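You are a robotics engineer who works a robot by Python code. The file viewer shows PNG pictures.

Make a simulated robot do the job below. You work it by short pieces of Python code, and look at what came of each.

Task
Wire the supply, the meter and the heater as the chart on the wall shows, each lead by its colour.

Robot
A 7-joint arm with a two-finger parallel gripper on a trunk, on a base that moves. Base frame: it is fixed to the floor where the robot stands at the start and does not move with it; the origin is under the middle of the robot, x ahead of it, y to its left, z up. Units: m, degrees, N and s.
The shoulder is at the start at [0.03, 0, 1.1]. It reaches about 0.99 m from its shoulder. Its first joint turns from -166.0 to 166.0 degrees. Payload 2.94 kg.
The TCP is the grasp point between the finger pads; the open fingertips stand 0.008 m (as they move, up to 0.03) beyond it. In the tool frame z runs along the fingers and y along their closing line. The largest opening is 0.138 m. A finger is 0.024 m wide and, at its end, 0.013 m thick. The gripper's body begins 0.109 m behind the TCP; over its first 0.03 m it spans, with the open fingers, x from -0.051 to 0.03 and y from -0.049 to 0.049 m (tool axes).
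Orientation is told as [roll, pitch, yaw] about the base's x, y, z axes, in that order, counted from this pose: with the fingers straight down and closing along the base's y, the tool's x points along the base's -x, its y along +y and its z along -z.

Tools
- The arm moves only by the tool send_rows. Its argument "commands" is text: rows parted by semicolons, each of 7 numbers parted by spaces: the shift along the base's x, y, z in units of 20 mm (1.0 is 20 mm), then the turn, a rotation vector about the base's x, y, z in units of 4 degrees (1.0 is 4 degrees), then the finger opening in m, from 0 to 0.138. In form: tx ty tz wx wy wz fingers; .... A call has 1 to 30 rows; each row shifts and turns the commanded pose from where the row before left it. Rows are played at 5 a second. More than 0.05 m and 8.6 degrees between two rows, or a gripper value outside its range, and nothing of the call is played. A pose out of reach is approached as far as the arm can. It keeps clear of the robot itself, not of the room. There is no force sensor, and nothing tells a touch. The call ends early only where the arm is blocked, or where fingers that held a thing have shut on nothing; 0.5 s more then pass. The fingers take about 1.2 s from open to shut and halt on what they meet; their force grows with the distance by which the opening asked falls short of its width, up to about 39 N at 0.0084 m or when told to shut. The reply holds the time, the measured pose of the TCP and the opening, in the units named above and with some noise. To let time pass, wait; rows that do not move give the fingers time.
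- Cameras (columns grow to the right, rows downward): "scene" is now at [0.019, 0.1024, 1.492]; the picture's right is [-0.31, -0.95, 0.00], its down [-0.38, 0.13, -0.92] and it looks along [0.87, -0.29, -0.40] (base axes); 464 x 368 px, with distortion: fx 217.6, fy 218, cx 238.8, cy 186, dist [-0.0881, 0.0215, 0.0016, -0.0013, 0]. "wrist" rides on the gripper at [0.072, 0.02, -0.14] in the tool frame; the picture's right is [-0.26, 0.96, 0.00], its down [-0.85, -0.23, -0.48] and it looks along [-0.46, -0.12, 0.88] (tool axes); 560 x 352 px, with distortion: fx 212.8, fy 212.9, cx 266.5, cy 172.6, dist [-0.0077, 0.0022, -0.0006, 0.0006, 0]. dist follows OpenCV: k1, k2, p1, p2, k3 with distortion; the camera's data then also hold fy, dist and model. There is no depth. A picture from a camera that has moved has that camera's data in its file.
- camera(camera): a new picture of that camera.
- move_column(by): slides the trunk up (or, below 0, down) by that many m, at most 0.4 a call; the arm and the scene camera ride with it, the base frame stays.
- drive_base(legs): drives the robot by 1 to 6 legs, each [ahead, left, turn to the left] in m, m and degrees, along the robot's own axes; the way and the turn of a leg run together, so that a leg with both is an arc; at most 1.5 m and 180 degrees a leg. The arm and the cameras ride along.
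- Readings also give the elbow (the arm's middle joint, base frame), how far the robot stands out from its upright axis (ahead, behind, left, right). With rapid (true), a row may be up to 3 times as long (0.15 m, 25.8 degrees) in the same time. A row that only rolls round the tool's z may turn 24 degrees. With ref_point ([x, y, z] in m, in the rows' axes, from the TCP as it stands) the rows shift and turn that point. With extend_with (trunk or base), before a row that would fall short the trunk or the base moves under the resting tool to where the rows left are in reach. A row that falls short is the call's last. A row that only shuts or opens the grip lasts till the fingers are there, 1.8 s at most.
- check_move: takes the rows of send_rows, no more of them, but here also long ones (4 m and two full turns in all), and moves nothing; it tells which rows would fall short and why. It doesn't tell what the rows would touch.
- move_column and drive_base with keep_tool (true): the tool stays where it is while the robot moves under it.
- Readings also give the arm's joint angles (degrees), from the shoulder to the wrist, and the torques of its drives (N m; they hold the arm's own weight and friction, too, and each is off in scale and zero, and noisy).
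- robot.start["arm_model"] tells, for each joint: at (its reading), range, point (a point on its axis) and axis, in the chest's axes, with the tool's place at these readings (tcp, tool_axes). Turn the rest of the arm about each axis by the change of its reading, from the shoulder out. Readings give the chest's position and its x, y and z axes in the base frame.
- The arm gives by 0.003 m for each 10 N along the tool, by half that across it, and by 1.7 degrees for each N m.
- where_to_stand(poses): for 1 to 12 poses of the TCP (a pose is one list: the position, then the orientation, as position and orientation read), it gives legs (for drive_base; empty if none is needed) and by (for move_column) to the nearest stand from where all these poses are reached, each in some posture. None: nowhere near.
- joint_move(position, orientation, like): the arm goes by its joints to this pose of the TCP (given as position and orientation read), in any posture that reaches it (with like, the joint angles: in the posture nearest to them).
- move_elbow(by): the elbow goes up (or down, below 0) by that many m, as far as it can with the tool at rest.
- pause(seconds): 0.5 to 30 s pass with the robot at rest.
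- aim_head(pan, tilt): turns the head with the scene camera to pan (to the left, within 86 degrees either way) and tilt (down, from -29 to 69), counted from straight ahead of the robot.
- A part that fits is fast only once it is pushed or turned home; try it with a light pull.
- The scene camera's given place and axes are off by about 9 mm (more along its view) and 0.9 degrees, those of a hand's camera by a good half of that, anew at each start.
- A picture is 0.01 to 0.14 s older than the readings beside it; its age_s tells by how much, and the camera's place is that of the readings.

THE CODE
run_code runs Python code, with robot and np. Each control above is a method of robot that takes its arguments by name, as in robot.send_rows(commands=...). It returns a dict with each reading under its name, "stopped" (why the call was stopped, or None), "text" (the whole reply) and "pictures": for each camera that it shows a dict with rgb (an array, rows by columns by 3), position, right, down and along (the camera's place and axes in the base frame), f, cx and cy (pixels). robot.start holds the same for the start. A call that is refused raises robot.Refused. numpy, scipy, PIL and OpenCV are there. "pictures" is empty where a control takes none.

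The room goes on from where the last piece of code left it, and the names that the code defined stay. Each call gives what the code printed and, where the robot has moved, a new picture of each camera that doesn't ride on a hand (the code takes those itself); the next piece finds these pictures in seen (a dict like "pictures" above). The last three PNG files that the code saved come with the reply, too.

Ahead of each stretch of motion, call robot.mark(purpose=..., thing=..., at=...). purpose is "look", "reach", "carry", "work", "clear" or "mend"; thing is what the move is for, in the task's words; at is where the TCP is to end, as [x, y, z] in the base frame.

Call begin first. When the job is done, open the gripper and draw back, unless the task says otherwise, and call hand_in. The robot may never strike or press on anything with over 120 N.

Request:
begin()

```text
The code runs in /workdir/runs/start0.
clock: 0.0
position: [0.1759, -0.2883, 1.1178]
orientation: [0.0, 0.1, 0.0]
width: 0.1381
joint angles: [9.5, -13.2, -45.9, 115.9, -9.8, 73.6, -51.8]
joint torques: [0.48, -2.33, 1.85, -8.58, -0.08, 0.05, -0.03]
elbow: [-0.0305, -0.0146, 1.4559]
trunk travel left (down, up): [-0.32, 0.133]
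robot x, y, heading: [0.0025, -0.0021, -0.2]
stands out: [0.283, 0.283, 0.283, 0.382]
chest position: [0.0004, 0.0002, 1.0998]
chest axes: [[1.0, 0.0, 0.0], [0.0, 1.0, 0.0], [0.0, 0.0, 1.0]]
head pan, tilt: [-18.3, 23.5]
at 0 s; pictures: scene
```

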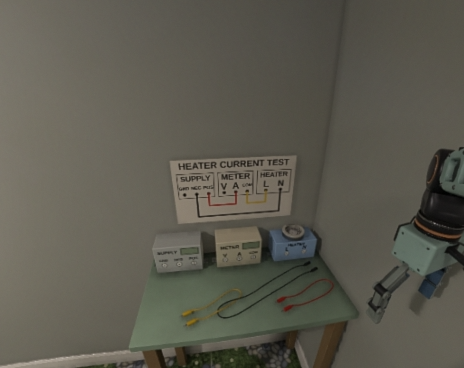

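```python
import numpy as np, cv2
from PIL import Image
s=robot.start
for k,v in s.items():
    if k!='pictures': print(k, v)
for k,p in s['pictures'].items():
    print(k,{a:b for a,b in p.items() if a!='rgb'})
p=s['pictures']['scene']
im=Image.fromarray(p['rgb'])
im.crop((120,140,380,368)).resize((1300,1140),Image.BICUBIC).save('a.png')
r=robot.camera(camera='wrist')
print(r.keys())
w=r['pictures']['wrist']
print({a:b for a,b in w.items() if a!='rgb'})
Image.fromarray(w['rgb']).save('w.png')
```

```text
stopped None
text clock: 0.0
position: [0.1759, -0.2883, 1.1178]
orientation: [0.0, 0.1, 0.0]
width: 0.1381
joint angles: [9.5, -13.2, -45.9, 115.9, -9.8, 73.6, -51.8]
joint torques: [0.48, -2.33, 1.85, -8.58, -0.08, 0.05, -0.03]
elbow: [-0.0305, -0.0146, 1.4559]
trunk travel left (down, up): [-0.32, 0.133]
robot x, y, heading: [0.0025, -0.0021, -0.2]
stands out: [0.283, 0.283, 0.283, 0.382]
chest position: [0.0004, 0.0002, 1.0998]
chest axes: [[1.0, 0.0, 0.0], [0.0, 1.0, 0.0], [0.0, 0.0, 1.0]]
head pan, tilt: [-18.3, 23.5]
clock 0.0
position [0.1759, -0.2883, 1.1178]
orientation [0.0, 0.1, 0.0]
width 0.1381
joint angles [9.5, -13.2, -45.9, 115.9, -9.8, 73.6, -51.8]
joint torques [0.48, -2.33, 1.85, -8.58, -0.08, 0.05, -0.03]
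elbow [-0.0305, -0.0146, 1.4559]
trunk travel left (down, up) [-0.32, 0.133]
robot x, y, heading [0.0025, -0.0021, -0.2]
stands out [0.283, 0.283, 0.283, 0.382]
chest position [0.0004, 0.0002, 1.0998]
chest axes [[1.0, 0.0, 0.0], [0.0, 1.0, 0.0], [0.0, 0.0, 1.0]]
head pan, tilt [-18.3, 23.5]
arm_model {'at': [9.5, -13.23, -45.87, 115.92, -9.85, 73.61, -51.78], 'range': [[-164.0, 164.0], [-84.0, 118.0], [-147.0, 147.0], [2.0, 147.0], [-164.0, 164.0], [-115.0, 115.0], [-172.0, 172.0]], 'point': [[0.03, 0.0, -0.14], [0.03, 0.0, 0.0], [0.0056, 0.0041, 0.1051], [-0.0325, -0.0144, 0.3559], [0.0353, -0.11, 0.3566], [0.1765, -0.2894, 0.2895], [0.1766, -0.2894, 0.2195]], 'axis': [[0.0, 0.0, -1.0], [0.165, 0.9863, 0.0], [-0.2258, 0.0378, 0.9735], [0.804, 0.5715, 0.1643], [0.5935, -0.7538, -0.2821], [0.7857, 0.6186, 0.0002], [0.0002, 0.0001, -1.0]], 'slides': [False, False, False, False, False, False, False], 'tcp': [0.1766, -0.2893, 0.0175], 'tool_axes': [[-1.0, 0.0002, -0.0002], [0.0002, 1.0, 0.0001], [0.0002, 0.0001, -1.0]]}
scene {'position': array([0.019 , 0.1024, 1.492 ]), 'right': array([-0.3136, -0.9495,  0.    ]), 'down': array([-0.3789,  0.1251, -0.9169]), 'along': array([ 0.8707, -0.2876, -0.3991]), 'f': 217.6, 'cx': 238.8, 'cy': 186.0, 'fy': 218.0, 'dist': array([-0.0881,  0.0215,  0.0016, -0.0013,  0.    ]), 'model': 'radial', 'age_s': 0.051}
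wrist {'position': array([ 0.1024, -0.2695,  1.2577]), 'right': array([ 2.624e-01,  9.649e-01, -7.000e-04]), 'down': array([ 0.8489, -0.2305,  0.4756]), 'along': array([ 0.4587, -0.1254, -0.8797]), 'f': 212.8, 'cx': 266.5, 'cy': 172.6, 'fy': 212.9, 'dist': array([-0.0077,  0.0022, -0.0006,  0.0006,  0.    ]), 'model': 'radial', 'age_s': 0.043}
dict_keys(['stopped', 'text', 'taken', 'pictures'])
{'position': array([ 0.1024, -0.2695,  1.2577]), 'right': array([ 2.624e-01,  9.649e-01, -7.000e-04]), 'down': array([ 0.8489, -0.2305,  0.4756]), 'along': array([ 0.4587, -0.1254, -0.8797]), 'f': 212.8, 'cx': 266.5, 'cy': 172.6, 'fy': 212.9, 'dist': array([-0.0077,  0.0022, -0.0006,  0.0006,  0.    ]), 'model': 'radial', 'age_s': 0.043}
at 0 s; pictures: a.png, w.png
```

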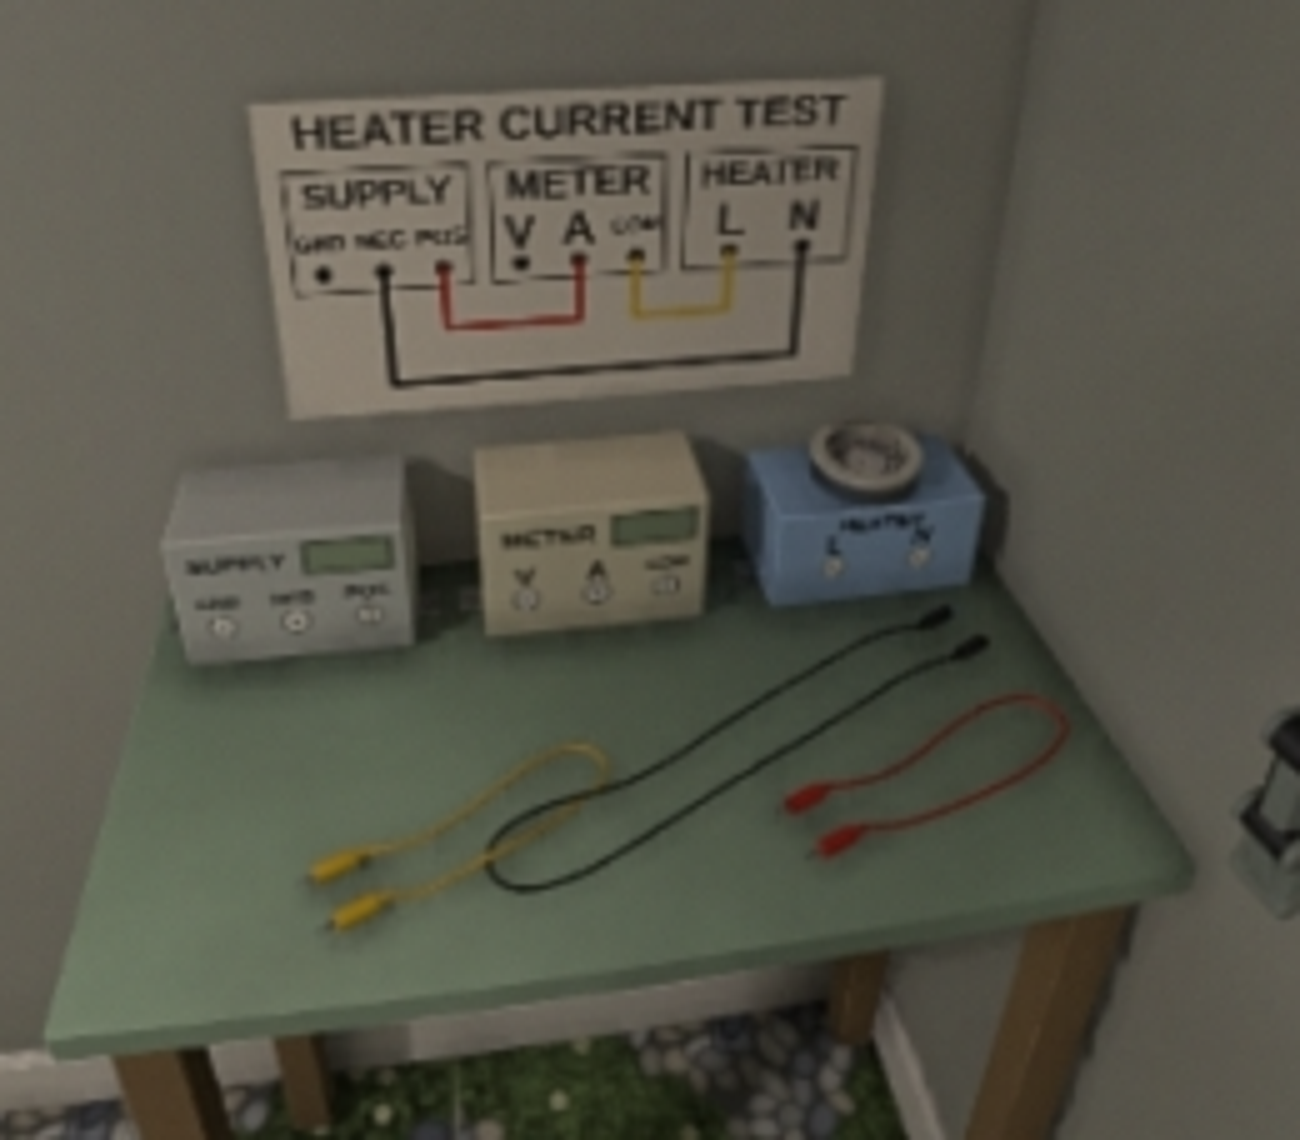

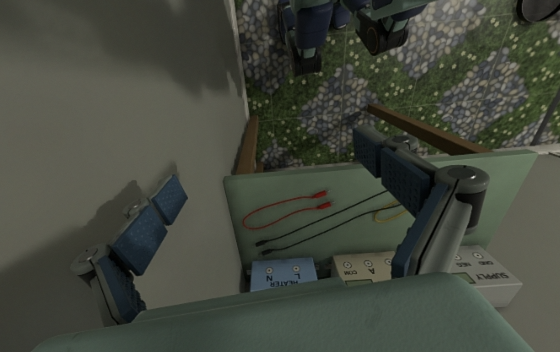

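```python
def grab(cam,n=6):
    ps=[robot.camera(camera=cam)['pictures'][cam] for _ in range(n)]
    p=dict(ps[-1]); p['rgb']=np.mean([q['rgb'].astype(float) for q in ps],axis=0)
    for k in ('position','right','down','along'):
        p[k]=np.mean([q[k] for q in ps],axis=0)
    return p
def K(p): return np.array([[p['f'],0,p['cx']],[0,p['fy'],p['cy']],[0,0,1.]])
def Rm(p): return np.array([p['right'],p['down'],p['along']])
def ray(p,u,v):
    x=cv2.undistortPointsIter(np.array([[[u,v]]],float),K(p),np.array(p['dist']),None,None,(3,50,1e-9))[0,0]
    d=Rm(p).T@np.array([x[0],x[1],1.]); return np.array(p['position']),d/np.linalg.norm(d)
def proj(p,X):
    X=np.atleast_2d(np.array(X,float)); c=(Rm(p)@(X-p['position']).T).T
    return cv2.projectPoints(c,np.zeros(3),np.zeros(3),K(p),np.array(p['dist']))[0][:,0]
def onz(p,u,v,z):
    o,d=ray(p,u,v); return o+d*(z-o[2])/d[2]
def tri(obs):
    A=np.zeros((3,3));b=np.zeros(3);rs=[]
    for p,u,v in obs:
        o,d=ray(p,u,v);M=np.eye(3)-np.outer(d,d);A+=M;b+=M@o;rs.append((o,M))
    X=np.linalg.solve(A,b);return X,[round(float(np.linalg.norm(M@(X-o))),4) for o,M in rs]
from PIL import ImageDraw
def crop(p,box,sc,name,gain=1.3,grid=10,pts=None):
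    a=np.clip(p['rgb']*gain,0,255).astype(np.uint8)
    x0,y0,x1,y1=box
    im=Image.fromarray(a).crop(box).resize(((x1-x0)*sc,(y1-y0)*sc),Image.BICUBIC)
    d=ImageDraw.Draw(im)
    if grid:
        for x in range((x0//grid+1)*grid,x1,grid):
            X=(x-x0+.5)*sc; d.line([X,0,X,8],fill=(255,255,0)); d.text((X-8,9),str(x),fill=(255,255,0))
        for y in range((y0//grid+1)*grid,y1,grid):
            Y=(y-y0+.5)*sc; d.line([0,Y,8,Y],fill=(255,255,0)); d.text((10,Y-5),str(y),fill=(255,255,0))
    if pts is not None:
        for u,v in pts:
            X=(u-x0+.5)*sc;Y=(v-y0+.5)*sc
            d.line([X-4,Y,X+4,Y],fill=(0,255,255));d.line([X,Y-4,X,Y+4],fill=(0,255,255))
    im.save(name)
np.set_printoptions(precision=4,suppress=True)
S0=grab('scene',8);W0=grab('wrist',8)
crop(S0,(140,215,340,335),7,'a.png')
crop(W0,(215,140,545,310),4,'b.png')
```

```text
at 0 s; pictures: a.png, b.png
```

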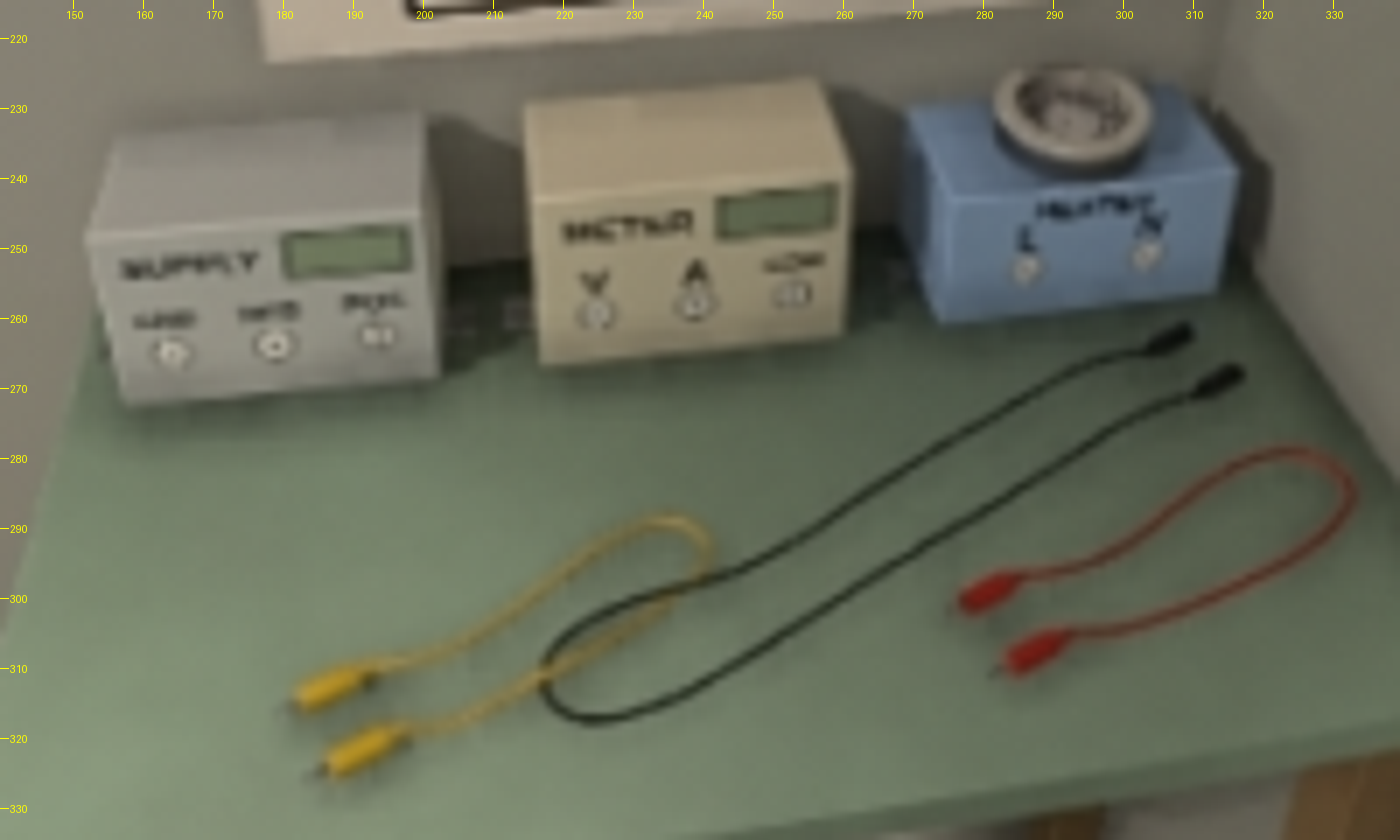

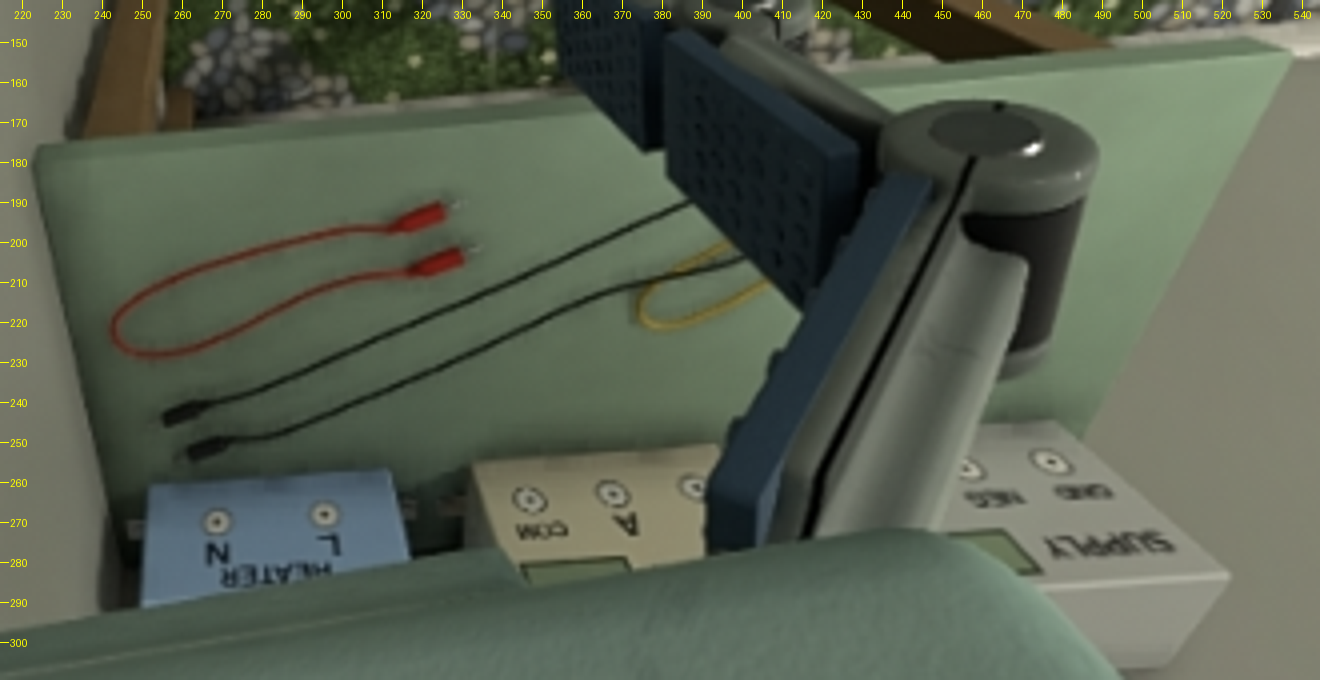

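```python
sa=lambda X,Y:(S0,140+X/7-.5,215+Y/7-.5)
wb=lambda X,Y:(W0,215+X/4-.5,140+Y/4-.5)
pairs={'N':((1147,257),(217,521)),'L':((1026,268),(324,514)),'COM':((793,295),(529,499)),'A':((695,304),(612,493)),'V':((596,313),(695,487)),'GND':((172,353),(1051,461)),'NEG':((276,345),(964,467)),
'r1':((988,592),(441,261)),'r2':((1034,652),(421,217)),'k1':((1170,338),(205,449)),'k2':((1221,381),(182,413)),
'Hbl':((940,322),(389,470)),'Hbr':((1217,291),(149,486)),'Mbr':((844,334),(472,462)),'Sbl':((124,405),(1056,422)),'Stl':((87,237),(1229,574))}
for k,(a,b) in pairs.items(): print(k,*tri([sa(*a),wb(*b)]))
print('tableFR',tri([(S0,120+1190/5-.5,140+868/5-.5),wb(35,160)]))
print('tableFL',tri([(S0,120+48/5-.5,140+1040/5-.5),wb(1292,52)]))
```

```text
N [ 0.6562 -0.4145  0.8323] [0.0052, 0.0052]
L [ 0.6716 -0.3344  0.8322] [0.0063, 0.0063]
COM [ 0.6923 -0.1831  0.8353] [0.007, 0.007]
A [ 0.703  -0.1229  0.8353] [0.0076, 0.0076]
V [ 0.7136 -0.0632  0.8353] [0.0081, 0.0081]
GND [0.7511 0.1843 0.8383] [0.0091, 0.0091]
NEG [0.7414 0.1249 0.8375] [0.0087, 0.0087]
r1 [ 0.482  -0.2117  0.8037] [0.0073, 0.0073]
r2 [ 0.4451 -0.2189  0.8006] [0.0069, 0.0069]
k1 [ 0.6195 -0.4138  0.7956] [0.0057, 0.0057]
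k2 [ 0.5725 -0.4186  0.8006] [0.0058, 0.0058]
Hbl [ 0.677  -0.2791  0.7994] [0.0063, 0.0063]
Hbr [ 0.646  -0.4678  0.797 ] [0.0051, 0.0051]
Mbr [ 0.6835 -0.2153  0.8018] [0.0072, 0.0072]
Sbl [0.7572 0.2171 0.8026] [0.0078, 0.0078]
Stl [0.7587 0.218  0.9267] [0.0088, 0.0088]
tableFR (array([ 0.347 , -0.4509,  0.786 ]), [0.0074, 0.0074])
tableFL (array([0.4699, 0.2996, 0.7956]), [0.0085, 0.0085])
at 0 s; pictures: none, as the robot has not moved
```

```python
th=np.radians(-9.2); A_=np.array([np.cos(th),np.sin(th),0]);B_=np.array([-np.sin(th),np.cos(th),0]);Z_=np.array([0,0,1.])
def top(p,z,name,ar=(0.38,0.85),br=(-0.45,0.42),res=0.0007,gain=1.3,step=0.05):
    aa=np.arange(ar[1],ar[0],-res);bb=np.arange(br[1],br[0],-res)
    Bm,Am=np.meshgrid(bb,aa)
    X=Am[...,None]*A_+Bm[...,None]*B_+z*Z_
    uv=proj(p,X.reshape(-1,3)).reshape(len(aa),len(bb),2).astype(np.float32)
    o=cv2.remap(p['rgb'].astype(np.float32),uv[...,0],uv[...,1],cv2.INTER_CUBIC)
    im=Image.fromarray(np.clip(o*gain,0,255).astype(np.uint8));d=ImageDraw.Draw(im)
    for a in np.arange(np.ceil(ar[0]/step)*step,ar[1],step):
        Y=(ar[1]-a)/res;d.line([0,Y,10,Y],fill='yellow');d.text((12,Y-5),'%.2f'%a,fill='yellow')
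    for b in np.arange(np.ceil(br[0]/step)*step,br[1],step):
        X=(br[1]-b)/res;d.line([X,0,X,10],fill='yellow');d.text((X-10,12),'%.2f'%b,fill='yellow')
    im.save(name)
S0=grab('scene',24)
top(S0,0.797,'a.png')
crop(S0,(205,280,255,325),20,'b.png',gain=1.6)
crop(S0,(340,130,464,340),5,'c.png',gain=1.8)
```

```text
at 0 s; pictures: a.png, b.png, c.png
```

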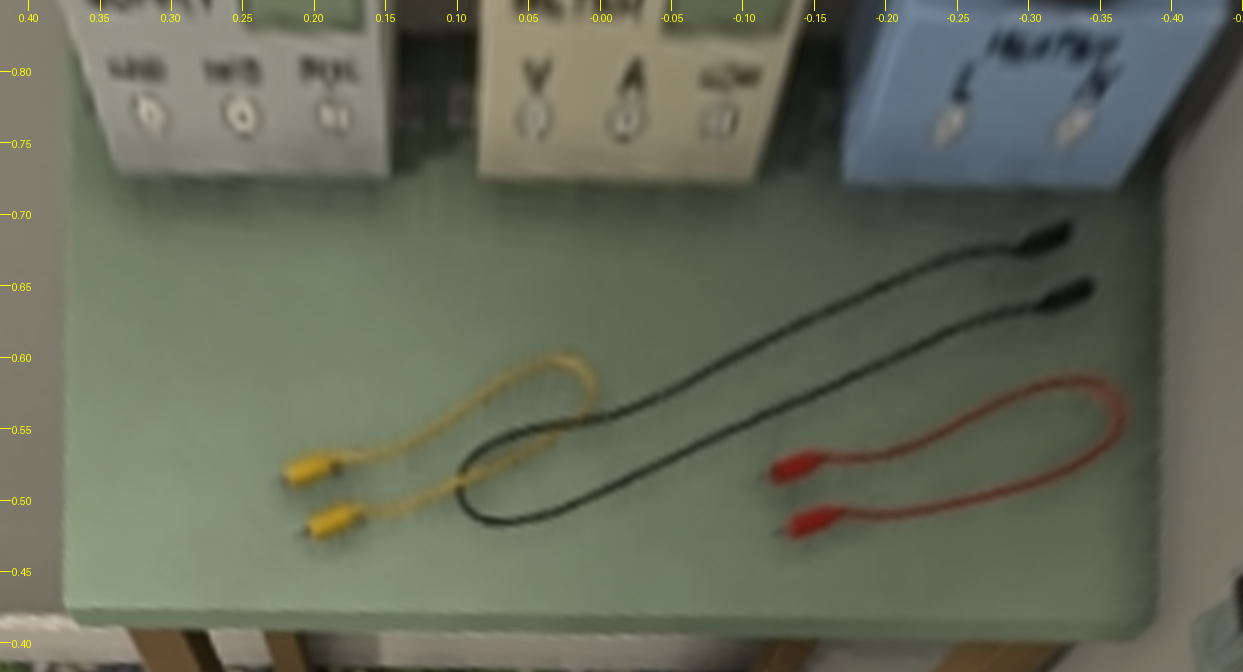

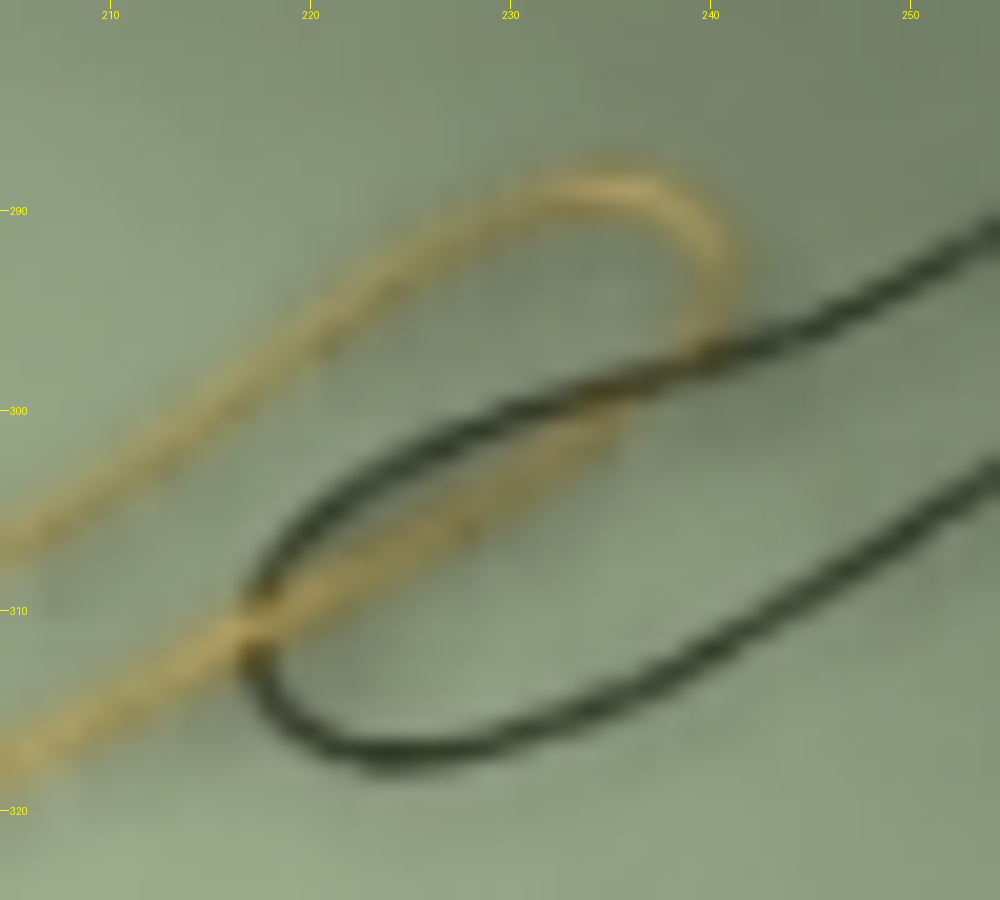

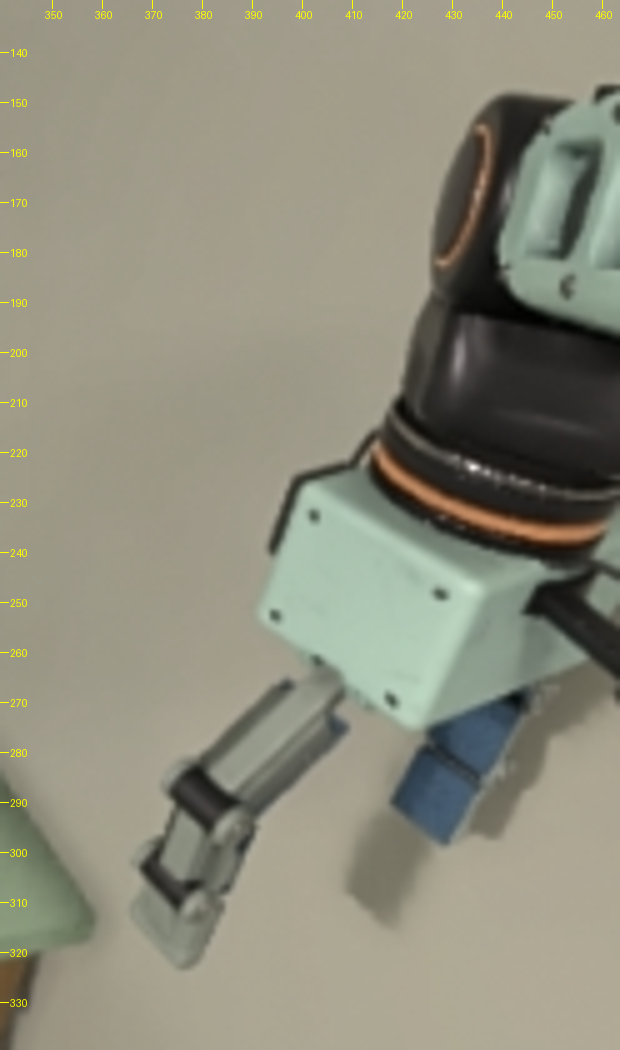

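```python
from scipy.spatial.transform import Rotation as Ro, Slerp, RotationSpline
from scipy.interpolate import CubicSpline, PchipInterpolator
R0=np.diag([-1.,1,-1])
def Rtool(yaw,tilt,lean=0):
    return (Ro.from_euler('z',yaw,degrees=True)*Ro.from_euler('x',lean,degrees=True)*Ro.from_euler('y',-tilt,degrees=True)).as_matrix()@R0
def Rread(o): return Ro.from_euler('xyz',o,degrees=True).as_matrix()@R0
def bench(a,b,z): return a*A_+b*B_+z*Z_
def ab(X): return np.array([X@A_,X@B_,X[2]])
CMD={'p':np.array(s['position']),'R':Rread([0,0,0]),'w':0.138}
LAST=s
def plan(wps,v=0.035,wv=7.0,nmin=2):
    P=[CMD['p']]+[np.array(w[0],float) for w in wps];Rs=[CMD['R']]+[w[1] for w in wps];Wd=[CMD['w']]+[w[2] for w in wps]
    rot=Ro.from_matrix(Rs)
    seg=[max(np.linalg.norm(P[i+1]-P[i])/v,np.degrees((rot[i+1]*rot[i].inv()).magnitude())/wv,1e-3) for i in range(len(P)-1)]
    t=np.r_[0,np.cumsum(seg)]
    fp=PchipInterpolator(t,np.array(P));fw=PchipInterpolator(t,Wd)
    fr=PchipInterpolator(t,(rot*rot[0].inv()).as_rotvec())
    n=max(nmin,int(np.ceil(t[-1]))+ (2 if t[-1]>2 else 1))
    while True:
        sp=np.ones(n)
        for i,f in enumerate((0.33,0.67)):
            if n>2*i+2: sp[i]=f;sp[-1-i]=f
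        tt=np.r_[0,np.cumsum(sp)]/sp.sum()*t[-1]
        pp=fp(tt);rr=Ro.from_rotvec(fr(tt))*rot[0];ww=fw(tt)
        dp=np.diff(pp,axis=0);dr=np.degrees((rr[1:]*rr[:-1].inv()).as_rotvec())
        if np.linalg.norm(dp,axis=1).max()<0.048 and np.linalg.norm(dr,axis=1).max()<8.4: break
        n+=1
    rows=['%.4f %.4f %.4f %.4f %.4f %.4f %.4f'%(*(dp[i]/0.02),*(dr[i]/4),min(0.138,max(0,ww[i+1]))) for i in range(n)]
    return rows,(P[-1],Rs[-1],Wd[-1])
def show(r):
    print('t',r['clock'],'stopped',r['stopped'],'pos',r['position'],'ori',r['orientation'],'w',r['width'])
    print('  q',r['joint angles'],'tau',r['joint torques'],'elbow',r['elbow'],'chest',r['chest position'])
    print('  err mm',(np.array(r['position'])-CMD['p'])*1000,'deg',np.degrees(Ro.from_matrix(Rread(r['orientation'])@CMD['R'].T).as_rotvec()))
LOG=[]
def go(wps,extra=None,**k):
    global LAST
    rows,end=plan(wps,**k)
    r=robot.send_rows(commands='; '.join(rows+(extra or [])))
    CMD['p'],CMD['R'],CMD['w']=end
    LAST=r;LOG.append((dict(CMD),{a:b for a,b in r.items() if a!='pictures'}));print(len(rows),'rows');show(r);return r
def chk(wps,**k):
    rows,end=plan(wps,**k);print(len(rows),robot.check_move(commands='; '.join(rows))['text'])
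w1=(bench(0.42,-0.21,1.04),Rtool(-20,14),0.07)
w2=(bench(0.57,-0.24,0.97),Rtool(-52,20,3),0.034)
w3=(bench(0.65,-0.29,0.90),Rtool(-82,20,10),0.034)
w4=(bench(0.676,-0.307,0.825),Rtool(-82,20,10),0.034)
chk([w1,w2,w3,w4])
VW={'0':W0};VS={'0':S0};W0['read']=s
def snap(name,n=8,scene=True):
    p=grab('wrist',n);p['read']=LAST;p['cmd']=dict(CMD);VW[name]=p
    if scene: VS[name]=grab('scene',n)
    return p
robot.mark(purpose='reach',thing='black lead, far plug',at=list(map(float,w4[0])))
r=go([(w1[0],w1[1],0.034)])
print(r['text'])
p=snap('1');crop(p,(0,0,560,352),2,'a.png',grid=20)
print({a:b for a,b in p.items() if a in('position','right','down','along')})
```

```text
22 every row is in reach
9 rows
t 2.3 stopped None pos [0.3817, -0.2751, 1.0381] ori [0.1, -14.1, -19.9] w 0.0343
  q [4.1, 6.8, -39.5, 115.8, 13.6, 46.6, -31.3] tau [0.86, -7.81, 0.07, -8.62, 0.14, -0.36, -0.06] elbow [0.0971, -0.0239, 1.4531] chest [0.0002, 0.0002, 1.0998]
  err mm [ 0.6778 -0.6513 -1.9   ] deg [ 0.0571 -0.1271  0.1243]
clock: 2.3
position: [0.3817, -0.2751, 1.0381]
orientation: [0.1, -14.1, -19.9]
width: 0.0343
joint angles: [4.1, 6.8, -39.5, 115.8, 13.6, 46.6, -31.3]
joint torques: [0.86, -7.81, 0.07, -8.62, 0.14, -0.36, -0.06]
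elbow: [0.0971, -0.0239, 1.4531]
joints allow a turn about the tool's z of: [240.0, -140.0]
trunk travel left (down, up): [-0.32, 0.133]
robot x, y, heading: [0.0025, -0.0021, -0.2]
stands out: [0.41, 0.283, 0.283, 0.321]
chest position: [0.0002, 0.0002, 1.0998]
chest axes: [[1.0, 0.0, 0.0002], [0.0, 1.0, 0.0], [-0.0002, 0.0, 1.0]]
head pan, tilt: [-18.3, 23.5]
{'position': array([ 0.2899, -0.2213,  1.159 ]), 'right': array([0.5681, 0.8206, 0.0628]), 'down': array([ 0.5865, -0.4571,  0.6685]), 'along': array([ 0.5773, -0.343 , -0.741 ])}
at 2 s; pictures: scene, a.png
```

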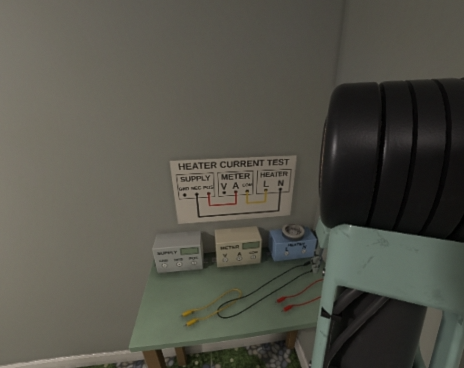

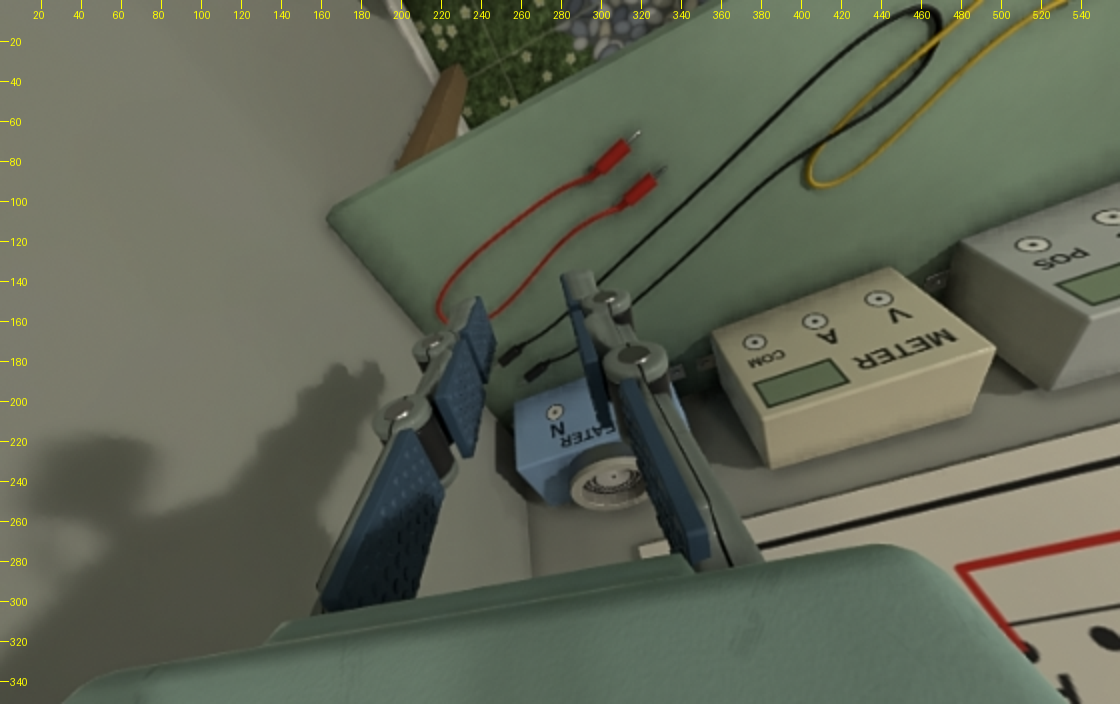

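```python
r=go([w2])
p=snap('2');crop(p,(0,0,560,352),2,'a.png',grid=20)
for k,p in VW.items():
    R=Rread(p['read']['orientation']);t=np.array(p['read']['position'])
    print(k,R.T@(p['position']-t),(Rm(p)@R).ravel())
for i in range(3):
    q=robot.camera(camera='wrist');print(q['text'],q['pictures']['wrist']['position'],q['pictures']['wrist']['along'])
```

```text
7 rows
t 4.2 stopped None pos [0.5245, -0.3286, 0.9707] ori [3.1, -19.8, -53.0] w 0.0343
  q [1.9, 33.5, -40.4, 97.9, 29.0, 38.0, -1.4] tau [-0.18, -15.58, -3.07, -7.48, 0.06, -0.65, -0.02] elbow [0.2513, -0.0264, 1.387] chest [0.0004, 0.0002, 1.0996]
  err mm [ 0.2038 -0.555   0.7   ] deg [0.0849 0.1723 0.0599]
0 [ 0.0737  0.0188 -0.1398] [-0.2624  0.9649  0.0002 -0.8481 -0.2305 -0.4771 -0.4602 -0.1254  0.8789]
1 [ 0.072   0.0196 -0.1427] [-0.2625  0.965   0.0029 -0.8486 -0.2293 -0.4765 -0.4592 -0.1276  0.8791]
2 [ 0.0738  0.0198 -0.1407] [-0.2625  0.965  -0.0007 -0.8484 -0.2312 -0.4762 -0.4597 -0.1244  0.8793]
taken [ 0.4636 -0.2275  1.0789] [ 0.3794 -0.6309 -0.6767]
taken [ 0.4636 -0.2275  1.0789] [ 0.3794 -0.6309 -0.6767]
taken [ 0.4636 -0.2275  1.0789] [ 0.3794 -0.6309 -0.6767]
at 4 s; pictures: scene, a.png
```

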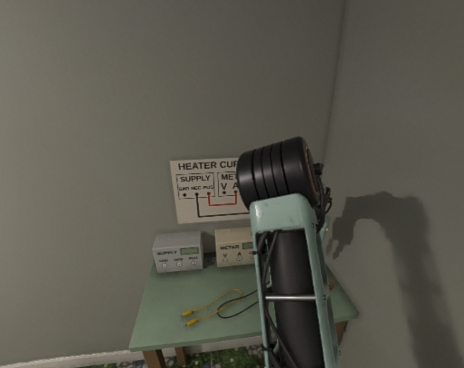

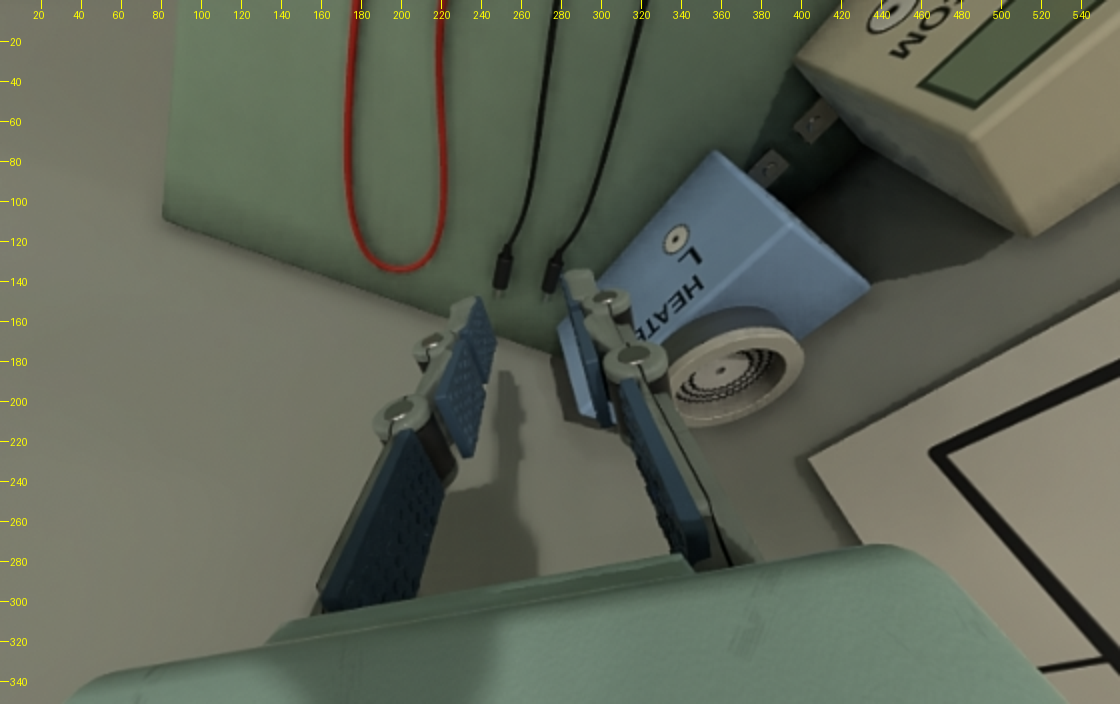

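```python
am=s['arm_model']
def fk(q,read):
    R=np.eye(3);t=np.zeros(3);pts=[]
    for i in range(7):
        Ri=Ro.from_rotvec(np.radians(q[i]-am['at'][i])*np.array(am['axis'][i])/np.linalg.norm(am['axis'][i])).as_matrix();pt=np.array(am['point'][i])
        pts.append(R@pt+t)
        t=t+R@(pt-Ri@pt);R=R@Ri
    C=np.array(read['chest axes']).T;c=np.array(read['chest position'])
    return C@(R@np.array(am['tcp'])+t)+c,C@R@np.array(am['tool_axes']).T,[C@x+c for x in pts]
for k,p in VW.items():
    t,R,_=fk(p['read']['joint angles'],p['read'])
    print(k,'fk',R.T@(p['position']-t),(Rm(p)@R).ravel())
    if 'cmd' in p:
        t,R=p['cmd']['p'],p['cmd']['R'];print(k,'cmd',R.T@(p['position']-t),(Rm(p)@R).ravel())
crop(VW['1'],(340,80,560,240),6,'a.png')
crop(VW['1'],(230,55,350,235),6,'b.png',gain=1.8)
crop(VW['2'],(230,20,450,220),6,'c.png',gain=1.8)
```

```text
0 fk [ 0.0746  0.0197 -0.1405] [-0.2618  0.9651  0.0013 -0.8494 -0.2297 -0.4751 -0.4582 -0.1255  0.88  ]
1 fk [ 0.0734  0.0192 -0.1416] [-0.2623  0.965   0.0022 -0.8494 -0.2297 -0.475  -0.4579 -0.1265  0.88  ]
1 cmd [ 0.0719  0.0188 -0.1406] [-0.2608  0.9654  0.0003 -0.8482 -0.2289 -0.4775 -0.4609 -0.1249  0.8786]
2 fk [ 0.0741  0.0195 -0.1412] [-0.262   0.9651  0.0002 -0.8495 -0.2306 -0.4746 -0.458  -0.1245  0.8801]
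2 cmd [ 0.0726  0.0198 -0.1414] [-0.2613  0.9653  0.0011 -0.8502 -0.2295 -0.4738 -0.4571 -0.1247  0.8805]
at 4 s; pictures: a.png, b.png, c.png
```

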